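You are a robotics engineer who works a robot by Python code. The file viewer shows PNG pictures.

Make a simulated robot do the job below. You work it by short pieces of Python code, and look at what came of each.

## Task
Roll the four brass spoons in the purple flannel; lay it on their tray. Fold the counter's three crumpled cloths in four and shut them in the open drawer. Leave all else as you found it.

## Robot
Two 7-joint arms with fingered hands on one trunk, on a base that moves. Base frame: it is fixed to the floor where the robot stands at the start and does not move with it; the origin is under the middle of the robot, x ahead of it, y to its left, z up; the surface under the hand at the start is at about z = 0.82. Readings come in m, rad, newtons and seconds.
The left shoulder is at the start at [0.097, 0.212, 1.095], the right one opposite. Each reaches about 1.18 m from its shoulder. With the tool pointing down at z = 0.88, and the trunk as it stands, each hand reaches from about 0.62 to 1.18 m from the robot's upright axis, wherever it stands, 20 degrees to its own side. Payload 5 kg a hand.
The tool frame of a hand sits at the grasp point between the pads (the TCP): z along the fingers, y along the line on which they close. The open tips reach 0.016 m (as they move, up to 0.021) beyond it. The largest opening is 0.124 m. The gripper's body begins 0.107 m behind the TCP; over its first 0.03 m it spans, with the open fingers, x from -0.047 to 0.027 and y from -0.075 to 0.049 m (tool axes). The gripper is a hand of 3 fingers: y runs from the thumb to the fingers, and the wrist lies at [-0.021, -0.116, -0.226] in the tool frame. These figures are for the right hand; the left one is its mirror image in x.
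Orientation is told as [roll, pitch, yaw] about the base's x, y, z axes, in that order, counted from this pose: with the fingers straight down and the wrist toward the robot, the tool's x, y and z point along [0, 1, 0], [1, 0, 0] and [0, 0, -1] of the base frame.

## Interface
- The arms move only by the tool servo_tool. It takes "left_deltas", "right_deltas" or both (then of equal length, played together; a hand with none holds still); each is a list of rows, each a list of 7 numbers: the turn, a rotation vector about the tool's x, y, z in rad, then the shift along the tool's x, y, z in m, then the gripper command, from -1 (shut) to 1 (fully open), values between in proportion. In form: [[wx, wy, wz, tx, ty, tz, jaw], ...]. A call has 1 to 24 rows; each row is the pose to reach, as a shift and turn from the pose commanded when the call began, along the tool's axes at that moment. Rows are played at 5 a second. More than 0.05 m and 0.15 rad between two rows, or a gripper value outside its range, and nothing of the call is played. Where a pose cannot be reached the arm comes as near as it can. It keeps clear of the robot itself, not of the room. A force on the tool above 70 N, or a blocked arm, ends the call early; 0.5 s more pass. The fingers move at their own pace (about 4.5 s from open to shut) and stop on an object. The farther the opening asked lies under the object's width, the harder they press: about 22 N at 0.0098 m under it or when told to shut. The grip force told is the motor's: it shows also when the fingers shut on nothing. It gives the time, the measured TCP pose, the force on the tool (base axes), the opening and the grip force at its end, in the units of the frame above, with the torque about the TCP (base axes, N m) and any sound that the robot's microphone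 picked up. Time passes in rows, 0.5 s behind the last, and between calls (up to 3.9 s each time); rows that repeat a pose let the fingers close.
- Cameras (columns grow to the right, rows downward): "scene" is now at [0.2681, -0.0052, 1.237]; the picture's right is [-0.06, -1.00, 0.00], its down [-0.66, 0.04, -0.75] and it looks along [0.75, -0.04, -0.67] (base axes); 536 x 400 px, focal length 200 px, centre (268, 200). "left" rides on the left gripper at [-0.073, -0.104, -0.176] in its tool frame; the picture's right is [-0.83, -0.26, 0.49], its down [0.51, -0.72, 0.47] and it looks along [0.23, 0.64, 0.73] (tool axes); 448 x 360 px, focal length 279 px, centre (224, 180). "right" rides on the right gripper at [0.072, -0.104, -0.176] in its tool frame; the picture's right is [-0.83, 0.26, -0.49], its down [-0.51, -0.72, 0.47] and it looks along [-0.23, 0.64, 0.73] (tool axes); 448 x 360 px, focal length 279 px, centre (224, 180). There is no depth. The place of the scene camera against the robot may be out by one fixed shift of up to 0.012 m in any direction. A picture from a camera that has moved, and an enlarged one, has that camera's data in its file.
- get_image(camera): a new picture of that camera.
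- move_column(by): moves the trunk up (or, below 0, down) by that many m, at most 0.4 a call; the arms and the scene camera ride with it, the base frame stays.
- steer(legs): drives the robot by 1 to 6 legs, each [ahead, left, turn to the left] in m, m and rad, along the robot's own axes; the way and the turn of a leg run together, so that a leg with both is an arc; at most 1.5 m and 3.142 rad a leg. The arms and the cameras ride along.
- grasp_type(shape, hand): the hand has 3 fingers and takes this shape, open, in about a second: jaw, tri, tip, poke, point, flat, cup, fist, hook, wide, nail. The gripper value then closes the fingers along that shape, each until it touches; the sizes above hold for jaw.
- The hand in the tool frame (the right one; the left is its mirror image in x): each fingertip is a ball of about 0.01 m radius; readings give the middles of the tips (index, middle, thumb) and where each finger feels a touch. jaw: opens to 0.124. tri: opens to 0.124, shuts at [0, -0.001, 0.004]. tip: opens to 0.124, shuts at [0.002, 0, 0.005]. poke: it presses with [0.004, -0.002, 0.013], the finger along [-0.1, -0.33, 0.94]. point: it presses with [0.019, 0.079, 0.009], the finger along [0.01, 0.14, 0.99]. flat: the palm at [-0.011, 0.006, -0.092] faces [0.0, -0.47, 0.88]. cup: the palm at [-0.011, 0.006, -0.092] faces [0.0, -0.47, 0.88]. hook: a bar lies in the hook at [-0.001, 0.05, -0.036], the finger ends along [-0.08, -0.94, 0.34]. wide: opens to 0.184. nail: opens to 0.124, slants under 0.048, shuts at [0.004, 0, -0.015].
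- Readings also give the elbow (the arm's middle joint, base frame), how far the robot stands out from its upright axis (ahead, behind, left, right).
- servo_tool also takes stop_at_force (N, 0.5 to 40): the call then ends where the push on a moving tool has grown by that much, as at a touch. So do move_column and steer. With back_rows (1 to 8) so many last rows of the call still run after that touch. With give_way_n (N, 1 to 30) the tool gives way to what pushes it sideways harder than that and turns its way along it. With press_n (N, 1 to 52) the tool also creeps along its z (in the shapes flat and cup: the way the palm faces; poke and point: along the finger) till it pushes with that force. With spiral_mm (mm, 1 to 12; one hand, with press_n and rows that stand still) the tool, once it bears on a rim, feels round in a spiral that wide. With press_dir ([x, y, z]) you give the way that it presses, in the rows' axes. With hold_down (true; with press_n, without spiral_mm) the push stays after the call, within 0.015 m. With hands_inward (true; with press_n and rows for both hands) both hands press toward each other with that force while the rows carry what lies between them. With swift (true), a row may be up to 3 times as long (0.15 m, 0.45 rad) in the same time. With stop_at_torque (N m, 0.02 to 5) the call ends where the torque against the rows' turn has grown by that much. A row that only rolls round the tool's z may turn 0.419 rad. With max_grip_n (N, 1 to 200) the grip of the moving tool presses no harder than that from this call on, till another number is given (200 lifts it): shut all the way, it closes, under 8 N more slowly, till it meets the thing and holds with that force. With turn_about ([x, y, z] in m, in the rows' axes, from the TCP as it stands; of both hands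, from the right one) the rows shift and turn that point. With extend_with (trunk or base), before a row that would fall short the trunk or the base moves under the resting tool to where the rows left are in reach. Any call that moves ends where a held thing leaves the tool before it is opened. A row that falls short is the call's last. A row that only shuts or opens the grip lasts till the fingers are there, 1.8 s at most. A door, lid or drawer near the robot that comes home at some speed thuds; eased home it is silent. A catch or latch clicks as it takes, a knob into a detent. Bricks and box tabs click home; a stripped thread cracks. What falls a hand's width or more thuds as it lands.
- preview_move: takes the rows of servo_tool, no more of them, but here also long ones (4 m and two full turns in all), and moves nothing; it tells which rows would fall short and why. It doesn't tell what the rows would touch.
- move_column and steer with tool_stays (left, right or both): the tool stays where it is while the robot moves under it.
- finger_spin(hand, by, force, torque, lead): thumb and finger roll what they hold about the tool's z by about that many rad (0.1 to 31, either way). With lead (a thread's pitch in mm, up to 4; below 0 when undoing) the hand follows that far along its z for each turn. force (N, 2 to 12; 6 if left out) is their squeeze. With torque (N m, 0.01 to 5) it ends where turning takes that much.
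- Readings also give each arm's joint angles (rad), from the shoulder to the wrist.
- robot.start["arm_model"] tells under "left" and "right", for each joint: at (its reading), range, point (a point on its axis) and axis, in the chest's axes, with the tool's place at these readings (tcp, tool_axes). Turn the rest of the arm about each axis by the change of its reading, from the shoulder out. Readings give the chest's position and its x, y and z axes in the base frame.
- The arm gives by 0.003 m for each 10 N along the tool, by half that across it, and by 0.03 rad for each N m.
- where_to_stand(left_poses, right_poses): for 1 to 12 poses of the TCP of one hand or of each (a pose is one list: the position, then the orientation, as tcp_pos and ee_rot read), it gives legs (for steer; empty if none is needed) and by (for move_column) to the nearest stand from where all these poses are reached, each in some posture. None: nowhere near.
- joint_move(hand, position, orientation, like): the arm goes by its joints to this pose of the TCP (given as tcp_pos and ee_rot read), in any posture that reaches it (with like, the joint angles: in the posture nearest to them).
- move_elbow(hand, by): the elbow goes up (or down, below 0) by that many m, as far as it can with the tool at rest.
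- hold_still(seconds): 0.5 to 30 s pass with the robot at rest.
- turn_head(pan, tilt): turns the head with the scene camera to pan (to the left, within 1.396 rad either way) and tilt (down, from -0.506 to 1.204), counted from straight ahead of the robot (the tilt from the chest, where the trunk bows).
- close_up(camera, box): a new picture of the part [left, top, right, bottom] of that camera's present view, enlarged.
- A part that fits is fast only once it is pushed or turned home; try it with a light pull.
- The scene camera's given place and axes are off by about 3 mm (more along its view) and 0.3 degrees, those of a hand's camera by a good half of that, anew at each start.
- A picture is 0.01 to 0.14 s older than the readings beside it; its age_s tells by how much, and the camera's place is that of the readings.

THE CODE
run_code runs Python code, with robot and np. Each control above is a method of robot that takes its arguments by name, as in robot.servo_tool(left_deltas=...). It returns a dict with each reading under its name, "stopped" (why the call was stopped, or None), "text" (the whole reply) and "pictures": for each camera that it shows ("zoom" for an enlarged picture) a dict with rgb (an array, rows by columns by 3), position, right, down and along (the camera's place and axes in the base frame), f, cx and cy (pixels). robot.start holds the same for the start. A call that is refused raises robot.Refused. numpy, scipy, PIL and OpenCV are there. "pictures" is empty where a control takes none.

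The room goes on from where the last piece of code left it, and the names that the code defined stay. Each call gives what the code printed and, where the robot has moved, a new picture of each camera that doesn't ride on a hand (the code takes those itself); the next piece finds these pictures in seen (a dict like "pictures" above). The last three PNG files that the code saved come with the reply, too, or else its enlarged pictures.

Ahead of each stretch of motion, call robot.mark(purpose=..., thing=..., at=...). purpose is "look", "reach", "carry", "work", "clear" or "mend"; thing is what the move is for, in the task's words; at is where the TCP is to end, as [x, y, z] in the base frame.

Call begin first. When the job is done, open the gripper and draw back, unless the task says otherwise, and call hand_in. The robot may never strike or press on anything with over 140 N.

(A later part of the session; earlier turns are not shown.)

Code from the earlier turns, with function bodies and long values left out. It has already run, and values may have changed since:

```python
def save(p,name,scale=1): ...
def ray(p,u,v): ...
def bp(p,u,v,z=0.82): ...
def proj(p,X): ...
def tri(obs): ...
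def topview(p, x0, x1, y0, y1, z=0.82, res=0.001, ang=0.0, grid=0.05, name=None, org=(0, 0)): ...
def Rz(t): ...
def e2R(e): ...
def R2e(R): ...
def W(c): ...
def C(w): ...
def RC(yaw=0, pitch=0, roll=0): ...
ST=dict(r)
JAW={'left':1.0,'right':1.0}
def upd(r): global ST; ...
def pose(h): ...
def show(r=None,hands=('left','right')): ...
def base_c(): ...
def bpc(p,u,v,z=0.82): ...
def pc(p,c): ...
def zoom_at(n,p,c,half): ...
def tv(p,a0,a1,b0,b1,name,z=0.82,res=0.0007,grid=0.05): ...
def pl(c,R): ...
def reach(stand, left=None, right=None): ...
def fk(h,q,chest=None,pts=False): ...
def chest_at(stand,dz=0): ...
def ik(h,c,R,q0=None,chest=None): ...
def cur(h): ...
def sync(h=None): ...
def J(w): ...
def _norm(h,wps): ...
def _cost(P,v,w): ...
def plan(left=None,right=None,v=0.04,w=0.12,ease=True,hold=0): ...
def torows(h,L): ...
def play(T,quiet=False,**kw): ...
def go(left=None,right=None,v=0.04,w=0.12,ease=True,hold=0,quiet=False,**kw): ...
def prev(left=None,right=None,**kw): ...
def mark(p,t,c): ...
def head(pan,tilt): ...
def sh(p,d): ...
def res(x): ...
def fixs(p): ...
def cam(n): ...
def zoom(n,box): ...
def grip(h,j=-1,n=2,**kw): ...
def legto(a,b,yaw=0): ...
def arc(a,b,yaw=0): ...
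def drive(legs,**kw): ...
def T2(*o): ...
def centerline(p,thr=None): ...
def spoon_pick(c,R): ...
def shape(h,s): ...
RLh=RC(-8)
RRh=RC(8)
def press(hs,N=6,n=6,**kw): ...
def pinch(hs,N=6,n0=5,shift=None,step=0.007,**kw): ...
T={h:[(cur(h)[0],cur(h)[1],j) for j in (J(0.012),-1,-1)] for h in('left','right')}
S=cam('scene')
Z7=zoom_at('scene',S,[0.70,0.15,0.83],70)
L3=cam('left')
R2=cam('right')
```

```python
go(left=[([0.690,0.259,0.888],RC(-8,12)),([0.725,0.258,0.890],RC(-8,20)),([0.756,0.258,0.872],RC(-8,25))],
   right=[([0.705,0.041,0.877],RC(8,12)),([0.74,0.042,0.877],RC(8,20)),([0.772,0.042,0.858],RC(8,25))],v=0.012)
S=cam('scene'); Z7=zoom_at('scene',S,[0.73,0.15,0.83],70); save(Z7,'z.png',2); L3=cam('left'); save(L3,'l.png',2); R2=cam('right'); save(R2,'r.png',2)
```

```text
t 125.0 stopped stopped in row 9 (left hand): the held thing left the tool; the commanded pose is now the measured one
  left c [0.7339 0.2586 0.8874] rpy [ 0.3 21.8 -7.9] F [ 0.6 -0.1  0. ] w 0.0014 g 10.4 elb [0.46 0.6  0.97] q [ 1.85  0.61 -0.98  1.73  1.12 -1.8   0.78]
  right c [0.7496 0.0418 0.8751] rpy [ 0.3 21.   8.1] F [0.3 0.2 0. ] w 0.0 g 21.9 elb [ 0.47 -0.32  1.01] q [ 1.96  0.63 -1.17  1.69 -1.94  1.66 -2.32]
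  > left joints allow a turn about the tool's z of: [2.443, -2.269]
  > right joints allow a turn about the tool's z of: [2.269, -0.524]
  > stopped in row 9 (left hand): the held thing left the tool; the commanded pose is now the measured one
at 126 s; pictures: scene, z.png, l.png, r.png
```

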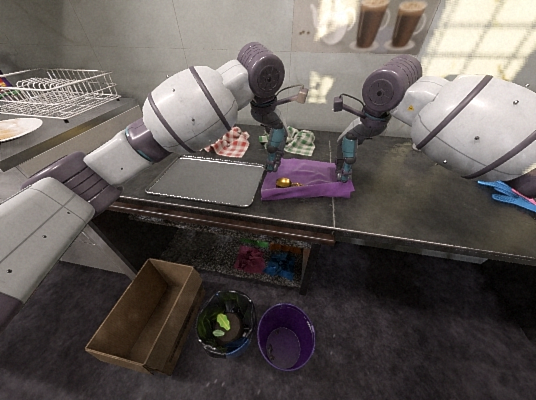

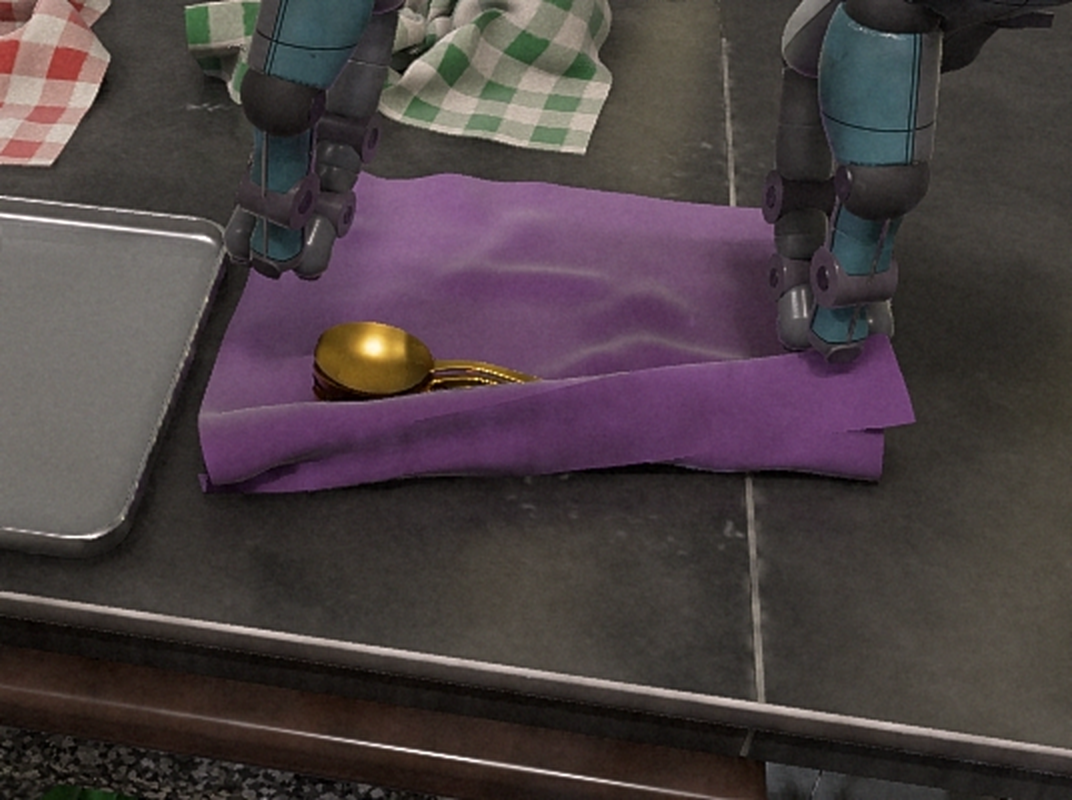

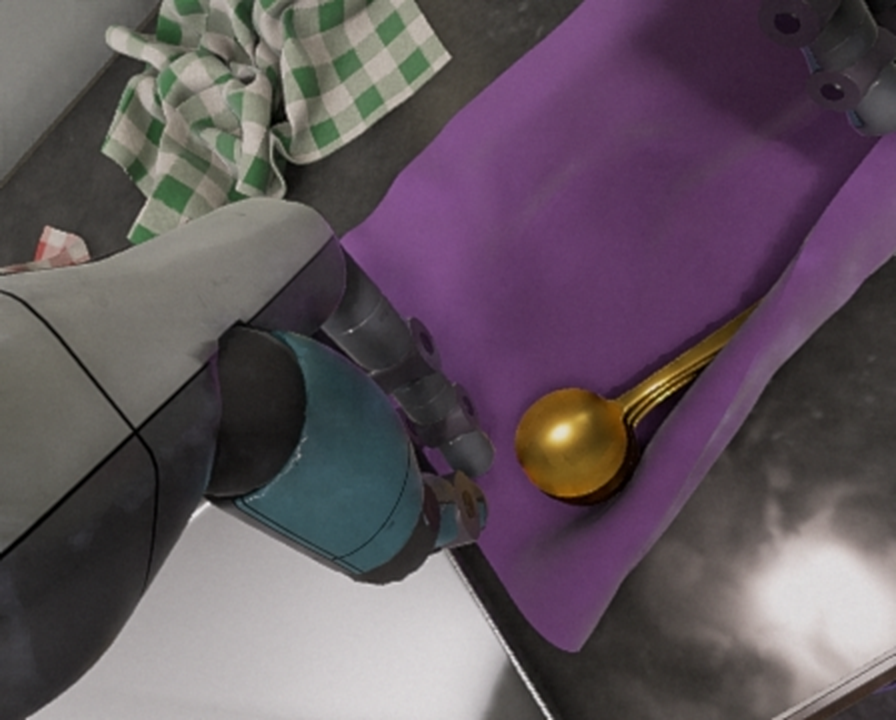

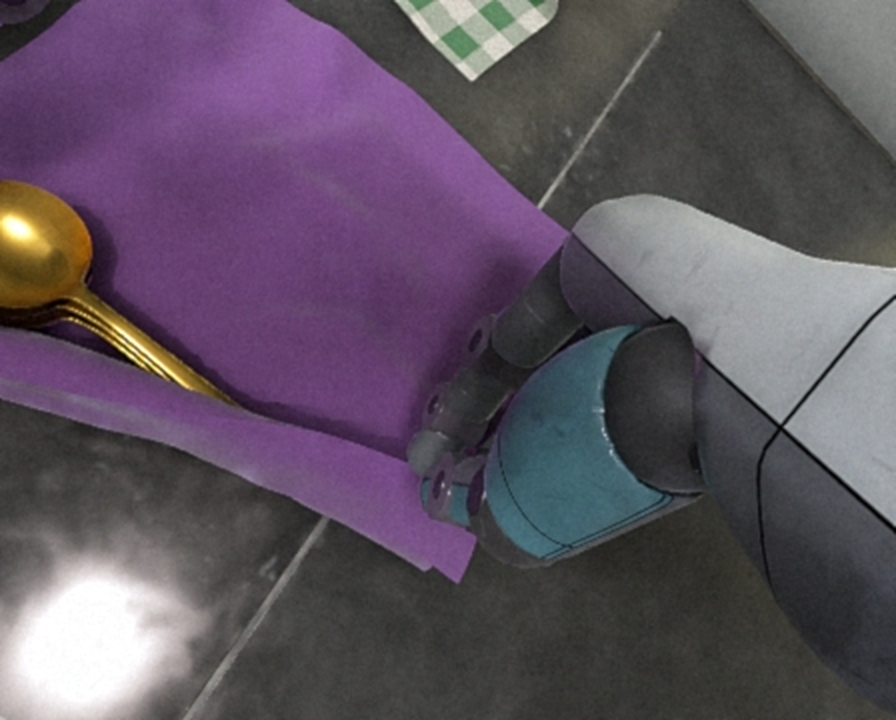

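```python
Z8=zoom_at('scene',S,[0.69,0.24,0.84],25); save(Z8,'z.png',2)
ZL=zoom('left',[220,200,400,345]); save(ZL,'l.png',2)
print(T2((Z7,200,415),(L3,582,648)),T2((Z7,212,484),(L3,572,651)))
print(bpc(Z7,203/2,492/2),bpc(Z7,199/2,476/2,0.83),bpc(Z7,400/2,482/2),bpc(Z7,560/2,473/2),bpc(Z7,880/2,480/2))
print(T2((Z7,375,358),(L3,570,443)))
print(ST['left_fingertips'],ST['right_fingertips'])
```

```text
(array([0.6565, 0.2676, 0.8581]), [array([10.9,  4. ]), array([-9.3,  6.6])]) (array([0.6534, 0.2715, 0.829 ]), [array([-0.2, -0.1]), array([ 0.2, -0.1])])
[0.6576 0.276  0.82  ] [0.6558 0.2769 0.83  ] [0.6788 0.2004 0.82  ] [0.6968 0.1382 0.82  ] [0.7178 0.0129 0.82  ]
(array([0.722 , 0.2174, 0.8465]), [array([0.8, 0.2]), array([-0.6,  0.4])])
[[-0.0093, 0.0071, 0.0045], [0.0149, 0.0034, 0.0023], [0.0001, -0.0022, 0.0018]] [[0.0099, 0.0061, 0.0043], [-0.0148, 0.0062, 0.0041], [0.0006, -0.0042, 0.0017]]
at 128 s; pictures: z.png, l.png
```

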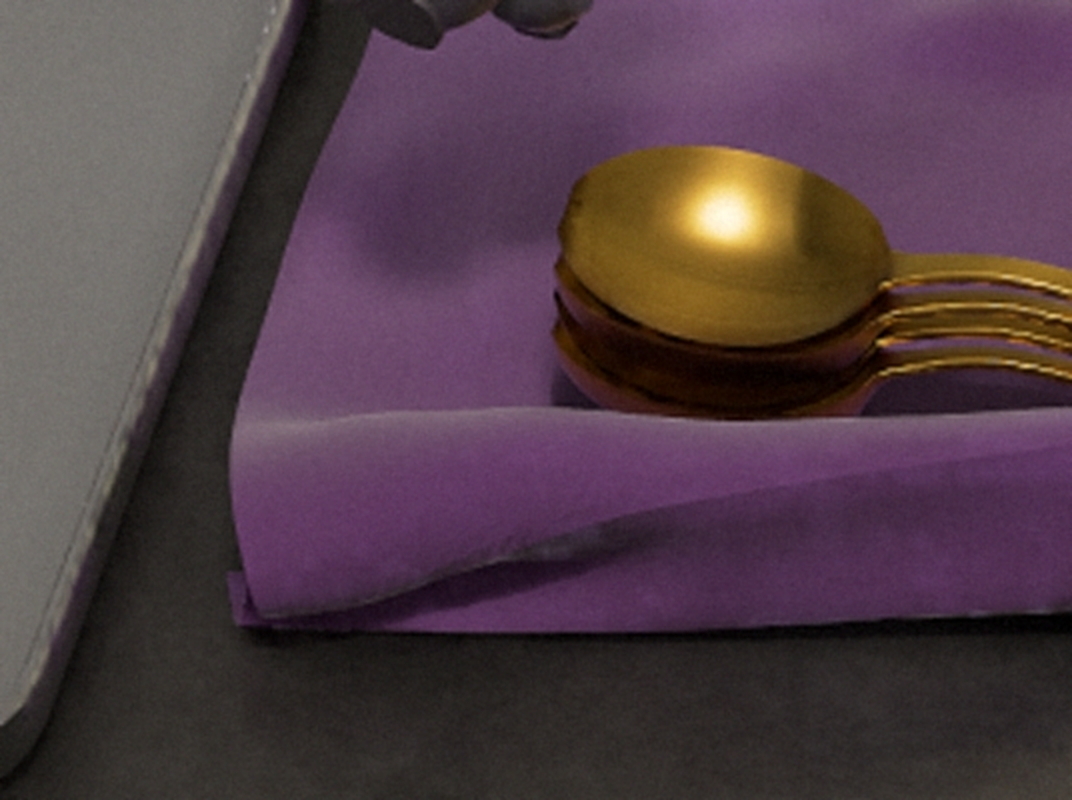

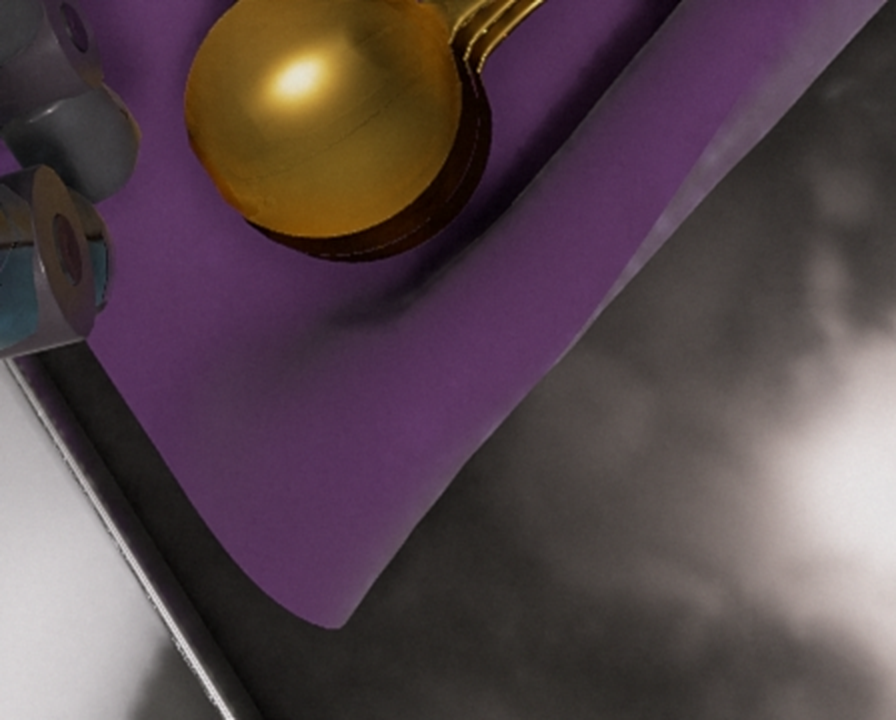

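```python
mark('mend','purple flannel',[0.665,0.245,0.86])
wl=[([0.70,0.258,0.895],RC(-35,10),J(0.05)),([0.66,0.245,0.885],RC(-88),J(0.05))]
wr=[([0.70,0.041,0.865],RC(8,8)),([0.664,0.041,0.842],RC(8,0))]
prev(left=wl,right=wr)
go(left=wl,right=wr,v=0.02,w=0.13)
S=cam('scene'); Z7=zoom_at('scene',S,[0.70,0.15,0.83],60); save(Z7,'z.png',2); L3=cam('left'); save(L3,'l.png',2); R2=cam('right'); save(R2,'r.png',2)
```

```text
14 rows: every row is in reach
left fingertips at the last pose, as now bent (base frame): [[0.694, 0.018, 0.879], [0.717, 0.013, 0.88], [0.708, 0.029, 0.881]]
right fingertips at the last pose, as now bent (base frame): [[0.651, -0.165, 0.838], [0.643, -0.189, 0.839], [0.639, -0.173, 0.84]]
t 131.4 stopped None
  left c [0.6604 0.2444 0.8841] rpy [  0.1   0.  -87.9] F [0.5 0.2 0.1] w 0.049 g 0.0 elb [0.4  0.66 0.93] q [ 1.68  0.74 -0.83  1.86  1.65 -1.47 -0.56]
  right c [0.6641 0.0413 0.8421] rpy [0.3 0.1 7.9] F [ 0.3 -0.4  0.1] w 0.0014 g 19.9 elb [ 0.39 -0.4   0.98] q [ 1.82  0.83 -1.19  2.18 -2.3   1.5  -2.04]
  > left joints allow a turn about the tool's z of: [2.618, -3.665]
  > right joints allow a turn about the tool's z of: [5.236, -0.698]
at 131 s; pictures: scene, z.png, l.png, r.png
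```

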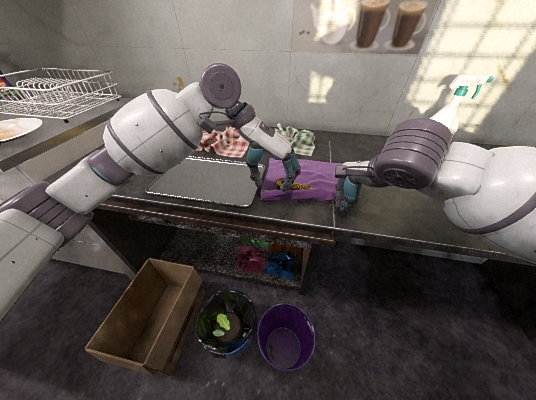

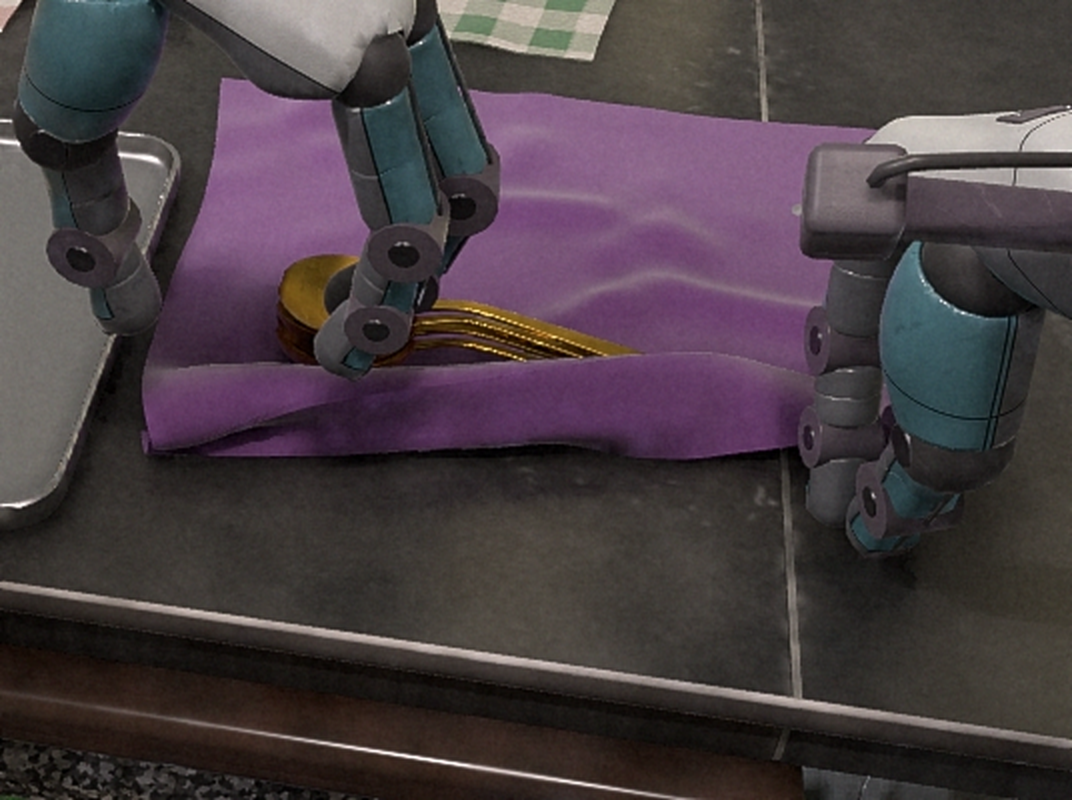

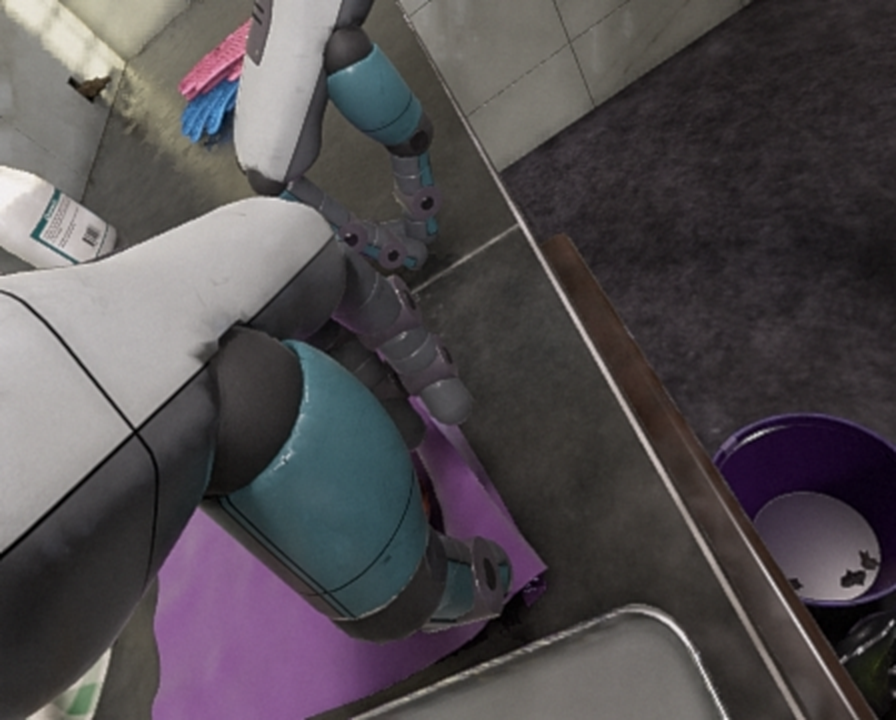

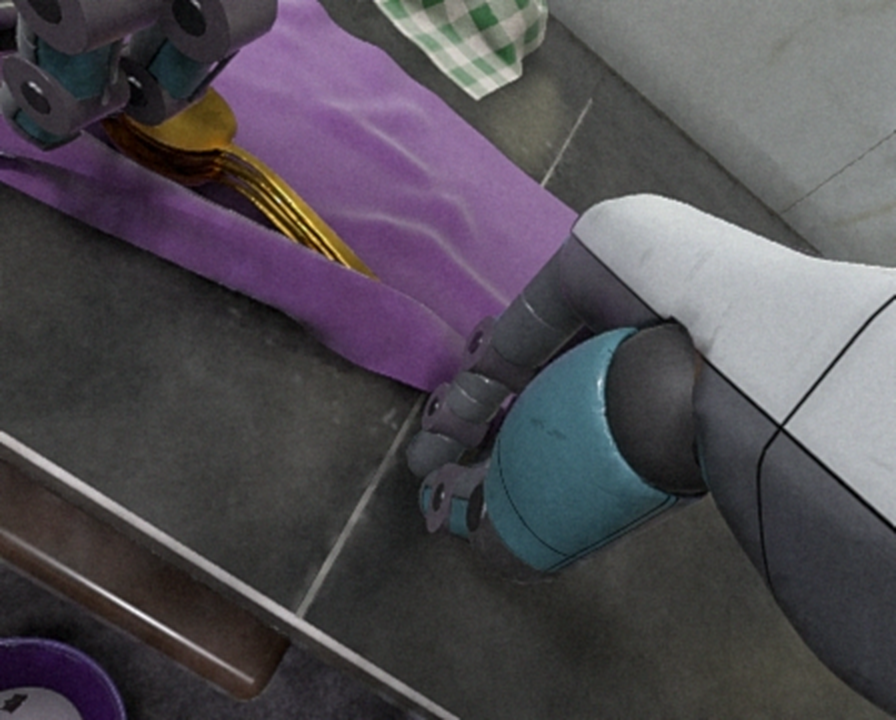

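```python
mark('mend','purple flannel',[0.66,0.0,0.89])
go(right=[([0.66,0.02,0.875],RC(8),J(0.03)),([0.66,0.0,0.895],RC(8),J(0.05))],v=0.02)
S=cam('scene'); Z7=zoom_at('scene',S,[0.72,0.14,0.83],55); save(Z7,'z.png',2); R2=cam('right'); save(R2,'r.png',2)
ZL=zoom('left',[170,130,330,330]); save(ZL,'l.png',2)
```

```text
t 132.9 stopped None
  right c [ 0.6601 -0.0002  0.8946] rpy [-0.2 -0.1  8.1] F [ 0.1 -0.2  0. ] w 0.0338 g 0.1 elb [ 0.37 -0.43  1.01] q [ 1.88  0.92 -1.13  2.2  -2.19  1.52 -2.11]
  > right joints allow a turn about the tool's z of: [5.411, -0.698]
at 133 s; pictures: scene, z.png, r.png, l.png
```

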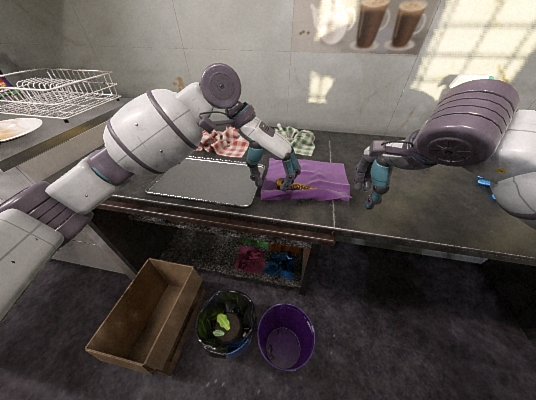

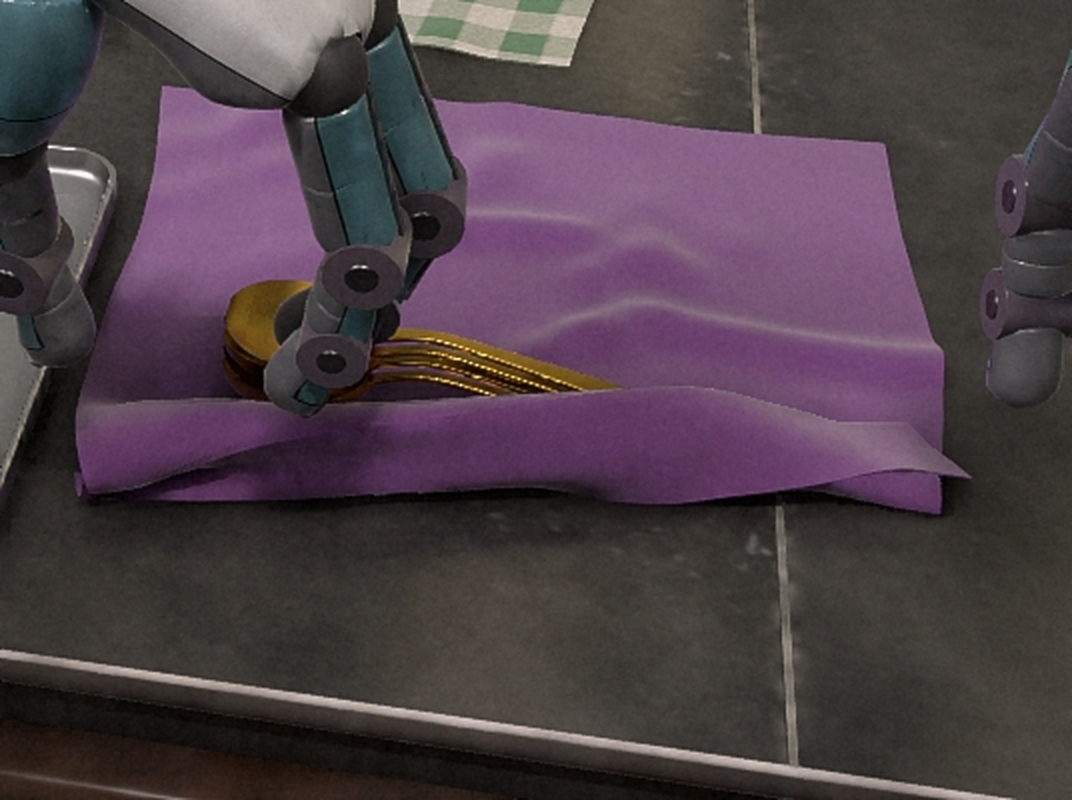

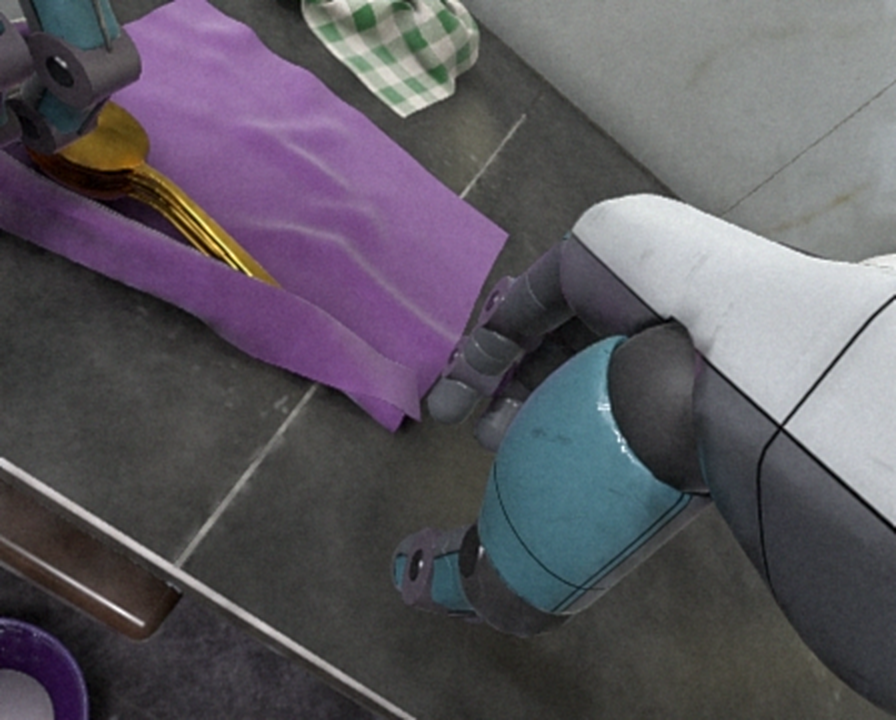

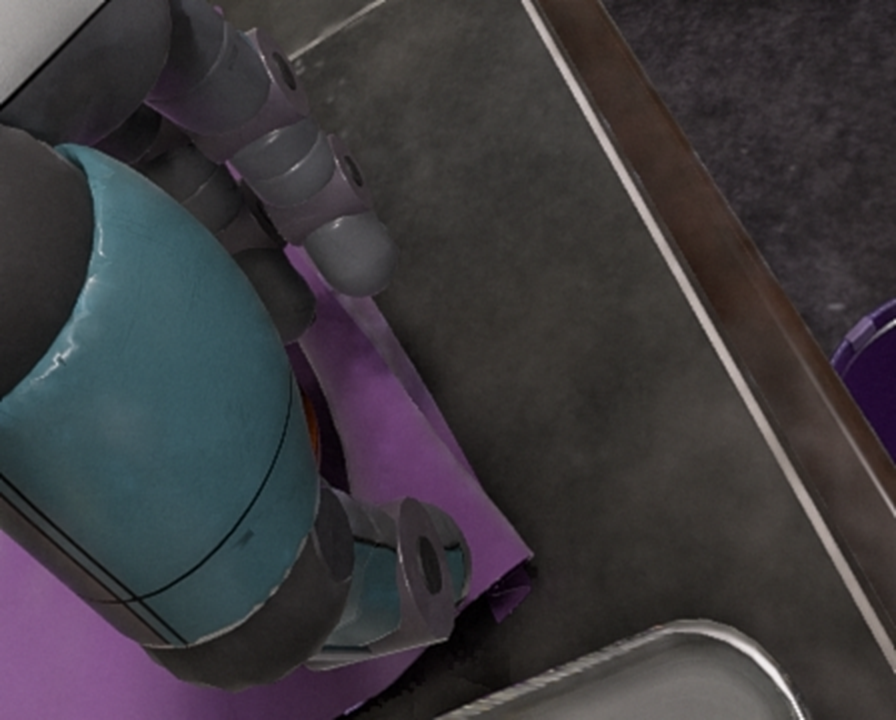

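```python
for u,v in [(90,502),(150,501),(200,502),(250,501),(300,499),(350,497),(400,494),(500,489),(600,500),(700,502),(940,513)]: print((u,v),bpc(Z7,u/2,v/2,0.821))
for u,v in [(150,484),(200,468),(250,452),(300,442)]: print('overhang',bpc(Z7,u/2,v/2,0.832))
print(T2((Z7,971,477),(R2,421,420)))
q=np.array(ST['right_joint angles']); qf=np.array([1.5,0.7,-0.75,2.0,-0.8,-1.7,-0.9])
for yaw in (0,45,90):
    for q0 in (q,qf,np.array([1.5,0.7,-0.75,2.0,0.8,-1.7,0.9])):
        s,e=ik('right',[0.66,0.04,0.835],RC(yaw),q0=q0); print(yaw,round(e,4),np.round(s,2))
```

```text
(90, 502) [0.6549 0.2732 0.821 ]
(150, 501) [0.659  0.2551 0.821 ]
(200, 502) [0.6616 0.2399 0.821 ]
(250, 501) [0.6651 0.2248 0.821 ]
(300, 499) [0.6691 0.2097 0.821 ]
(350, 497) [0.6731 0.1947 0.821 ]
(400, 494) [0.6775 0.1796 0.821 ]
(500, 489) [0.6859 0.1493 0.821 ]
(600, 500) [0.687  0.1187 0.821 ]
(700, 502) [0.6922 0.0883 0.821 ]
(940, 513) [0.7017 0.0161 0.821 ]
overhang [0.6549 0.2543 0.832 ]
overhang [0.665  0.2407 0.832 ]
overhang [0.6754 0.2268 0.832 ]
overhang [0.6831 0.2123 0.832 ]
(array([0.7344, 0.0013, 0.8099]), [array([-1.2, -0.5]), array([0.4, 0.6])])
0 0.0 [ 1.81  0.81 -1.2   2.19 -2.36  1.6  -1.9 ]
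0 0.0001 [ 1.24  0.36 -0.47  2.19  0.33 -1.98  0.64]
0 0.0 [ 1.5   0.66 -0.83  2.19  0.63 -1.79  1.02]
45 0.0 [ 1.78  0.91 -1.13  2.09 -1.95  1.16 -2.81]
45 0.0 [ 1.17  0.14 -0.12  2.09  0.64 -1.98 -0.25]
45 0.0 [ 1.46  0.75 -0.72  2.09  1.08 -1.43  0.21]
90 0.1148 [ 2.85  0.64 -2.54  2.15 -1.83  0.19 -2.97]
90 0.0 [ 1.31  0.31 -0.25  1.84  1.22 -1.98 -0.72]
90 0.0 [ 1.44  0.58 -0.56  1.84  1.47 -1.67 -0.65]
at 133 s; pictures: none, as the robot has not moved
```

```python
mark('mend','purple flannel',[0.635,0.195,0.833])
shape('left','tip')
RF=RC(-74)
go(left=[([0.665,0.205,0.86],RF,J(0.042)),([0.672,0.193,0.846],RF,J(0.042))],v=0.008,hold=3)
print(ST['left_fingertips'])
go(left=[([0.680,0.195,0.837],RF)],v=0.005,quiet=True)
press(('left',),N=4,n=4)
S=cam('scene'); Z7=zoom_at('scene',S,[0.69,0.18,0.83],45); save(Z7,'z.png',2)
ZL=cam('left'); save(ZL,'l.png',2)
```

```text
t 137.1 stopped None
  left c [0.6717 0.1931 0.8465] rpy [  0.2   0.  -74.2] F [0.3 0.1 0.1] w 0.0318 g 0.8 elb [0.41 0.64 0.91] q [ 1.64  0.69 -0.88  1.9   1.42 -1.36 -0.28]
  > left joints allow a turn about the tool's z of: [2.967, -2.967]
[[-0.002, 0.0242, 0.0052], [0.0126, -0.0045, -0.0638], [0.0003, -0.0286, 0.003]]
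t 139.6 stopped None
  left c [0.6801 0.1946 0.8328] rpy [ -0.3  -0.1 -73.8] F [ 0.5 -0.   2.6] w 0.0308 g 0.0 elb [0.41 0.63 0.9 ] q [ 1.63  0.68 -0.89  1.87  1.42 -1.34 -0.3 ]
  > left joints allow a turn about the tool's z of: [2.793, -2.967]
at 140 s; pictures: scene, z.png, l.png
```

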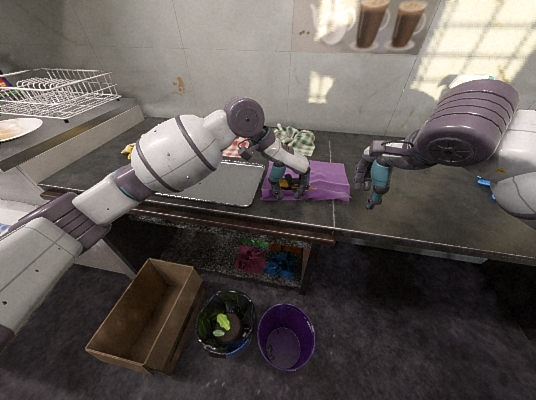

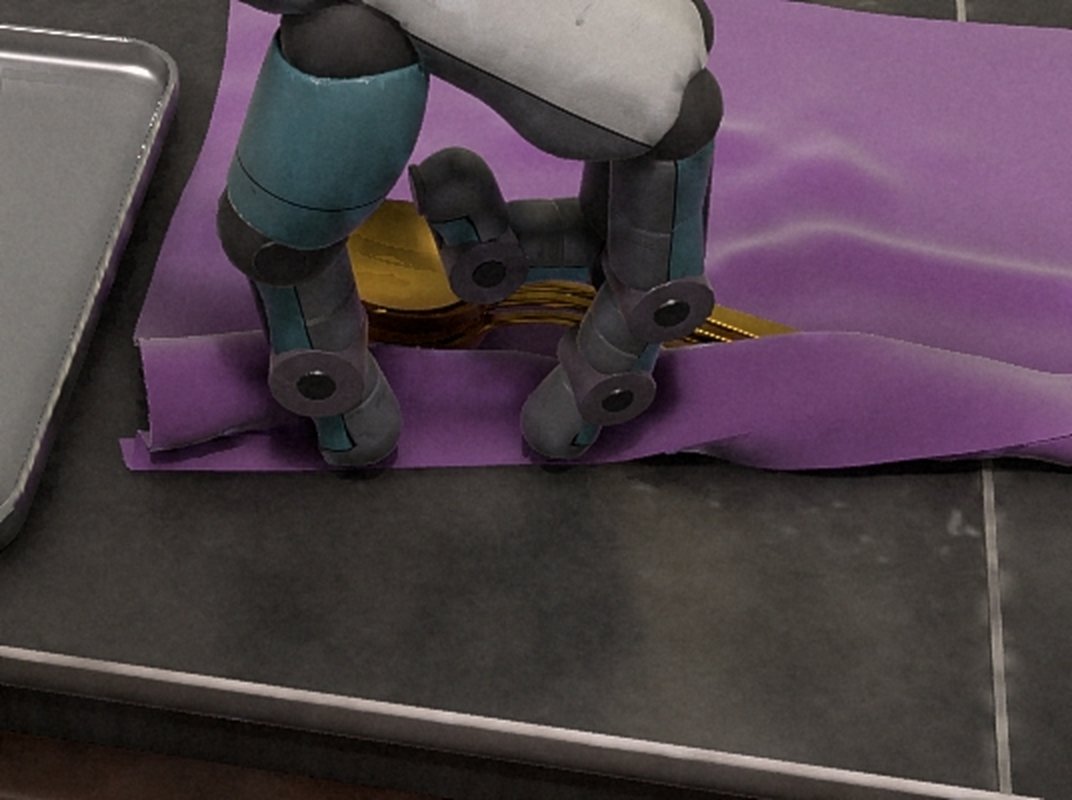

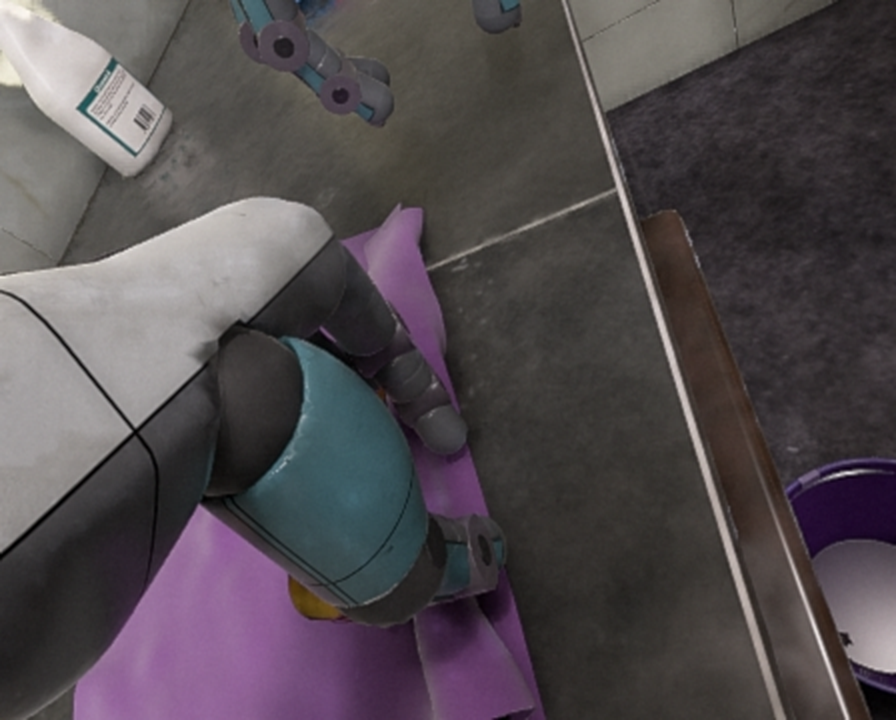

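```python
c0=cur('left')[0]
go(left=[([0.636,0.193,c0[2]],RC(-82))],v=0.008,press_n=4)
S=cam('scene'); Z7=zoom_at('scene',S,[0.69,0.16,0.83],60); save(Z7,'z.png',2)
ZL=cam('left'); save(ZL,'l.png',2)
```

```text
t 141.9 stopped None
  left c [0.6368 0.1936 0.8328] rpy [  0.5  -0.2 -82. ] F [ 1.5 -0.1  4.1] w 0.0308 g 0.4 elb [0.4  0.64 0.9 ] q [ 1.6   0.71 -0.88  1.96  1.48 -1.37 -0.39]
  > left_touch: [[-0.0058, 0.0256, 0.0171], -, -]
  > left joints allow a turn about the tool's z of: [2.793, -2.443]
at 142 s; pictures: scene, z.png, l.png
```

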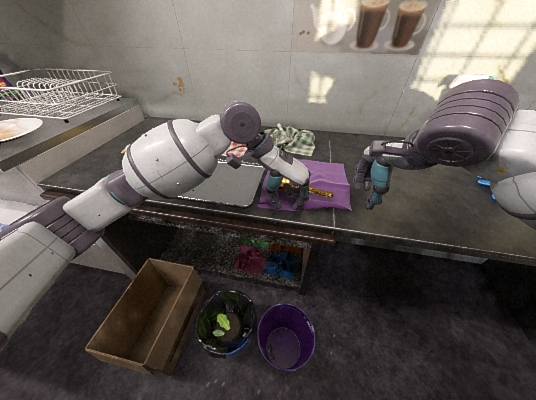

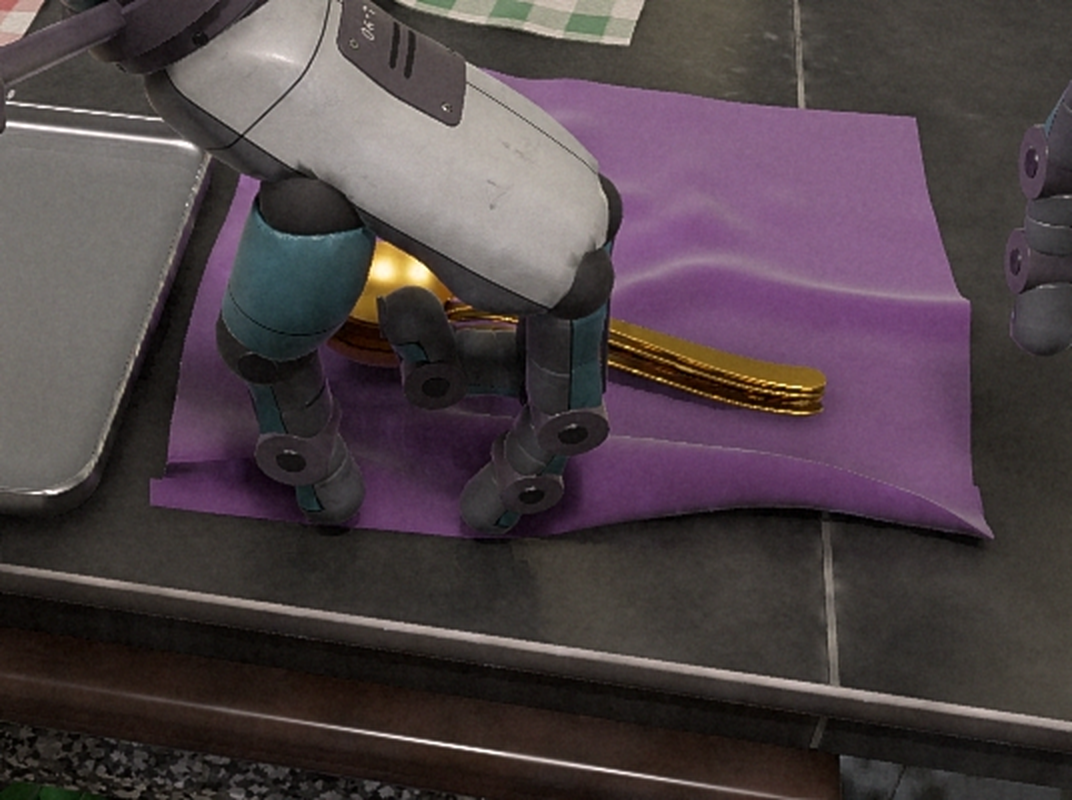

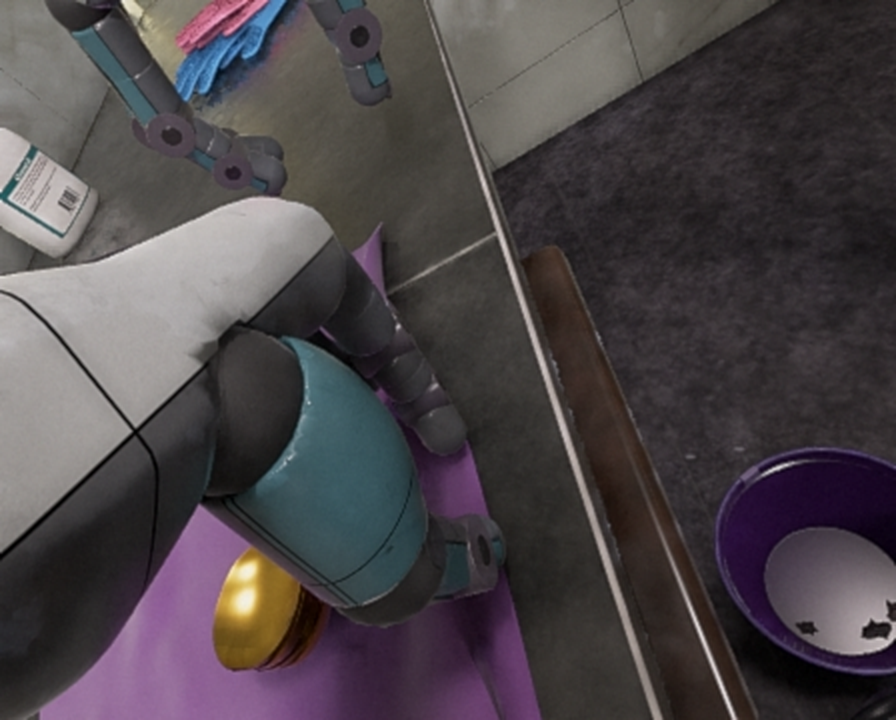

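```python
def close_press(hs,N=6,steps=3,shift=None):
    T={}
    for h in hs:
        c,R=cur(h); s=np.array((shift or {}).get(h,[0,0,0]),float); j0=JAW[h]
        T[h]=[(c+s*(i+1)/steps,R,j0+(-1-j0)*(i+1)/steps) for i in range(steps)]+[(c+s,R,-1)]
    r=play(T,press_n=N)
    if r['stopped'] and 'left the tool' in r['stopped']:
        r=play({h:[(cur(h)[0],cur(h)[1],-1)]*3 for h in hs},press_n=N)
    return r
mark('reach','purple flannel',cur('left')[0])
close_press(('left',),N=6,steps=4)
print(ST['left_fingertips'])
S=cam('scene'); Z7=zoom_at('scene',S,[0.66,0.18,0.83],40); save(Z7,'z.png',2)
ZL=zoom('left',[150,150,350,310]); save(ZL,'l.png',2)
```

```text
t 144.3 stopped None
  left c [0.6363 0.1935 0.8313] rpy [  0.3   0.1 -82.1] F [-0.9  0.2  6.7] w 0.009 g 21.3 elb [0.4  0.64 0.9 ] q [ 1.6   0.71 -0.88  1.95  1.48 -1.37 -0.39]
  > left_touch: [-, -, [-0.0058, -0.0152, 0.0145]]
  > left joints allow a turn about the tool's z of: [2.793, -2.967]
[[-0.0057, 0.0069, 0.003], [0.0117, -0.0036, -0.0712], [-0.0013, -0.0117, 0.0019]]
at 144 s; pictures: scene, z.png, l.png
```

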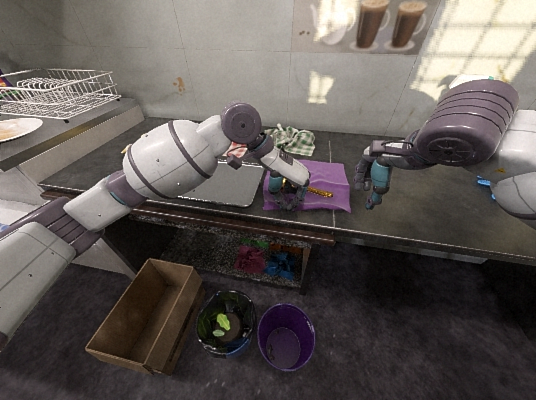

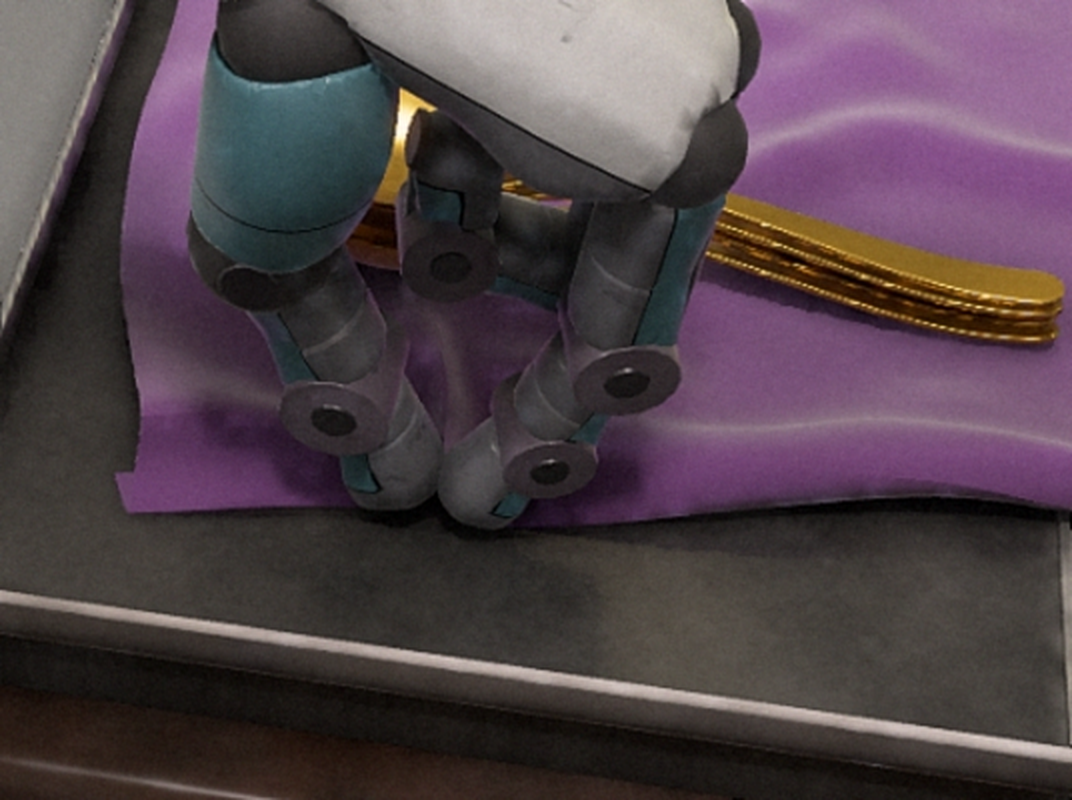

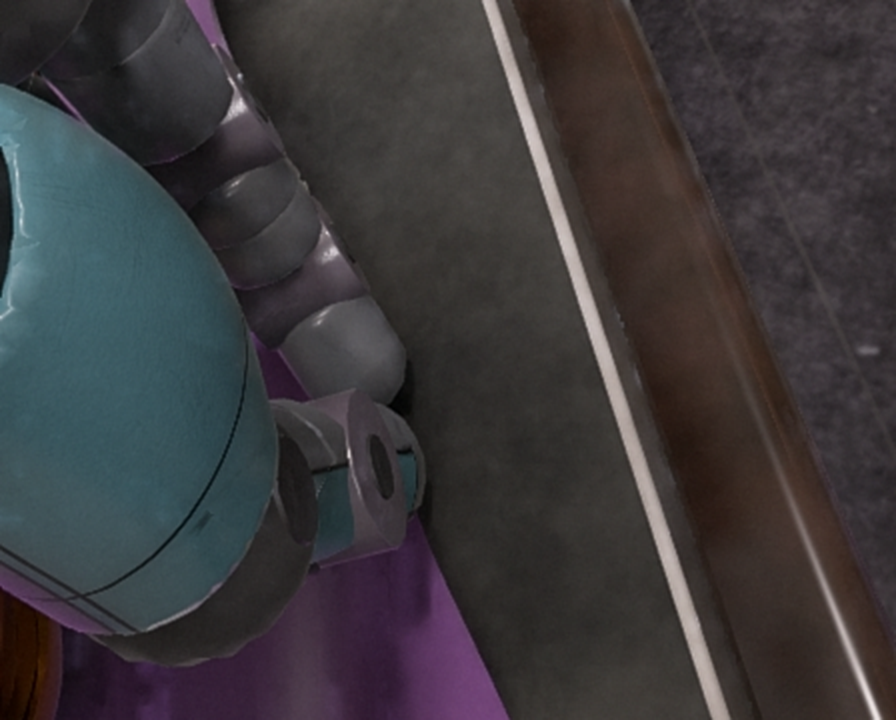

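```python
mark('work','purple flannel',[0.77,0.193,0.86])
go(left=[([0.643,0.1935,0.855],RC(-82))],v=0.01)
print(ST['left_fingertips'])
S=cam('scene'); Z7=zoom_at('scene',S,[0.68,0.16,0.83],55); save(Z7,'z.png',2)
ZL=cam('left'); save(ZL,'l.png',2)
```

```text
t 145.7 stopped None
  left c [0.6428 0.1938 0.8516] rpy [ -0.3   0.  -82.1] F [ 0.5  0.1 -0.1] w 0.0061 g 22.4 elb [0.41 0.64 0.9 ] q [ 1.63  0.7  -0.87  1.93  1.51 -1.4  -0.38]
  > left joints allow a turn about the tool's z of: [2.793, -2.967]
[[-0.004, 0.0069, 0.0042], [0.0117, -0.0036, -0.0712], [0.0009, -0.0119, 0.0018]]
at 146 s; pictures: scene, z.png, l.png
```

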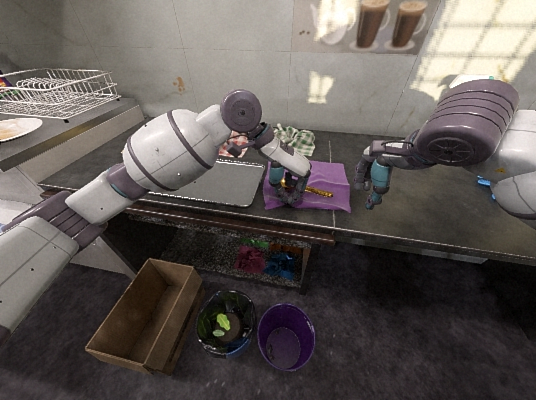

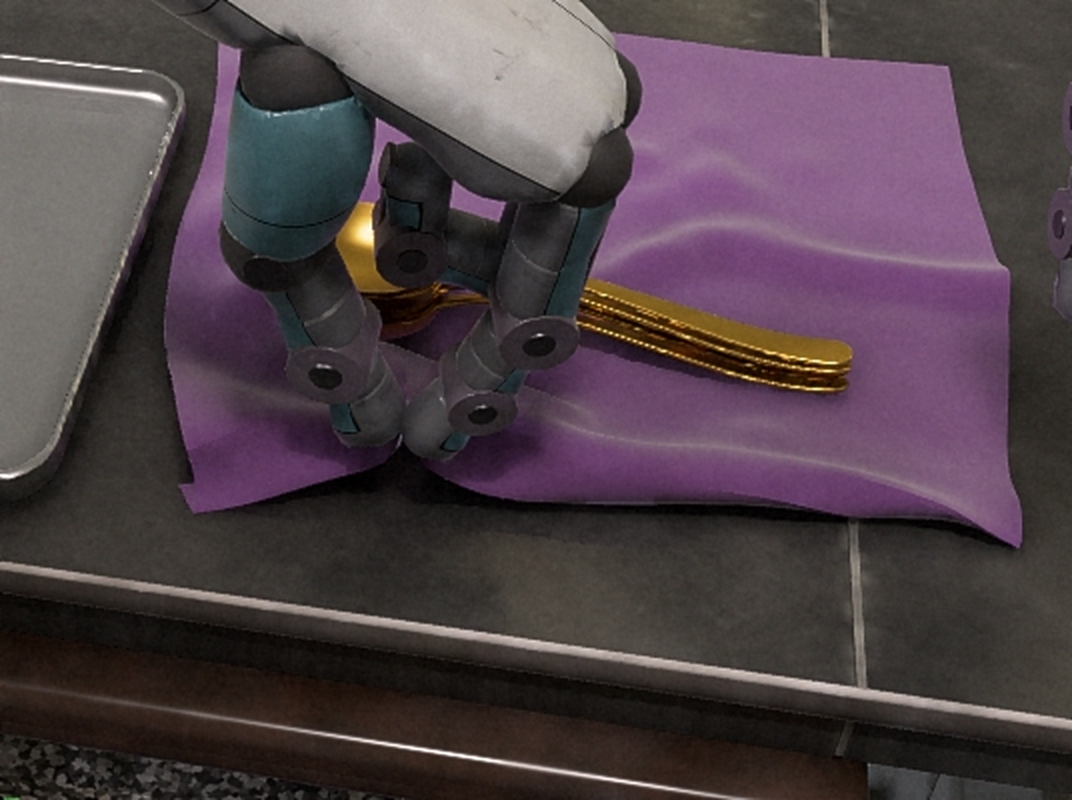

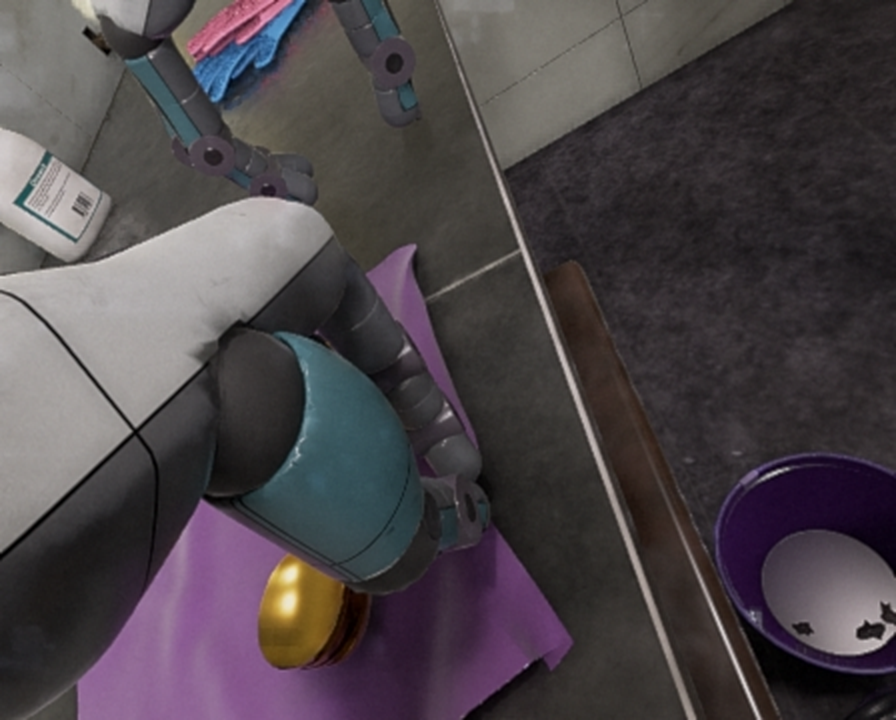

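```python
wl=[([0.665,0.192,0.878],RC(-84,0,-8)),([0.70,0.191,0.892],RC(-86,0,-18)),([0.735,0.190,0.886],RC(-88,0,-27)),([0.760,0.189,0.870],RC(-88,0,-33))]
prev(left=wl)
go(left=wl,v=0.012)
print(ST['left_fingertips'])
S=cam('scene'); Z7=zoom_at('scene',S,[0.72,0.16,0.83],55); save(Z7,'z.png',2)
ZL=cam('left'); save(ZL,'l.png',2); R2=cam('right'); save(R2,'r.png',2)
```

```text
6 rows: every row is in reach
left fingertips at the last pose, as now bent (base frame): [[0.773, -0.069, 0.869], [0.828, -0.075, 0.923], [0.783, -0.053, 0.868]]
t 148.7 stopped None
  left c [0.7593 0.1881 0.8701] rpy [-32.8  -0.1 -88. ] F [ 0.9 -0.   0.3] w 0.006 g 21.9 elb [0.51 0.49 0.95] q [ 1.84  0.36 -0.91  1.06  1.86 -1.8  -0.6 ]
  > left joints allow a turn about the tool's z of: [0.524, -3.142]
[[-0.0041, 0.0061, 0.0047], [0.0117, -0.0036, -0.0712], [0.0009, -0.0119, 0.0018]]
at 149 s; pictures: scene, z.png, l.png, r.png
```

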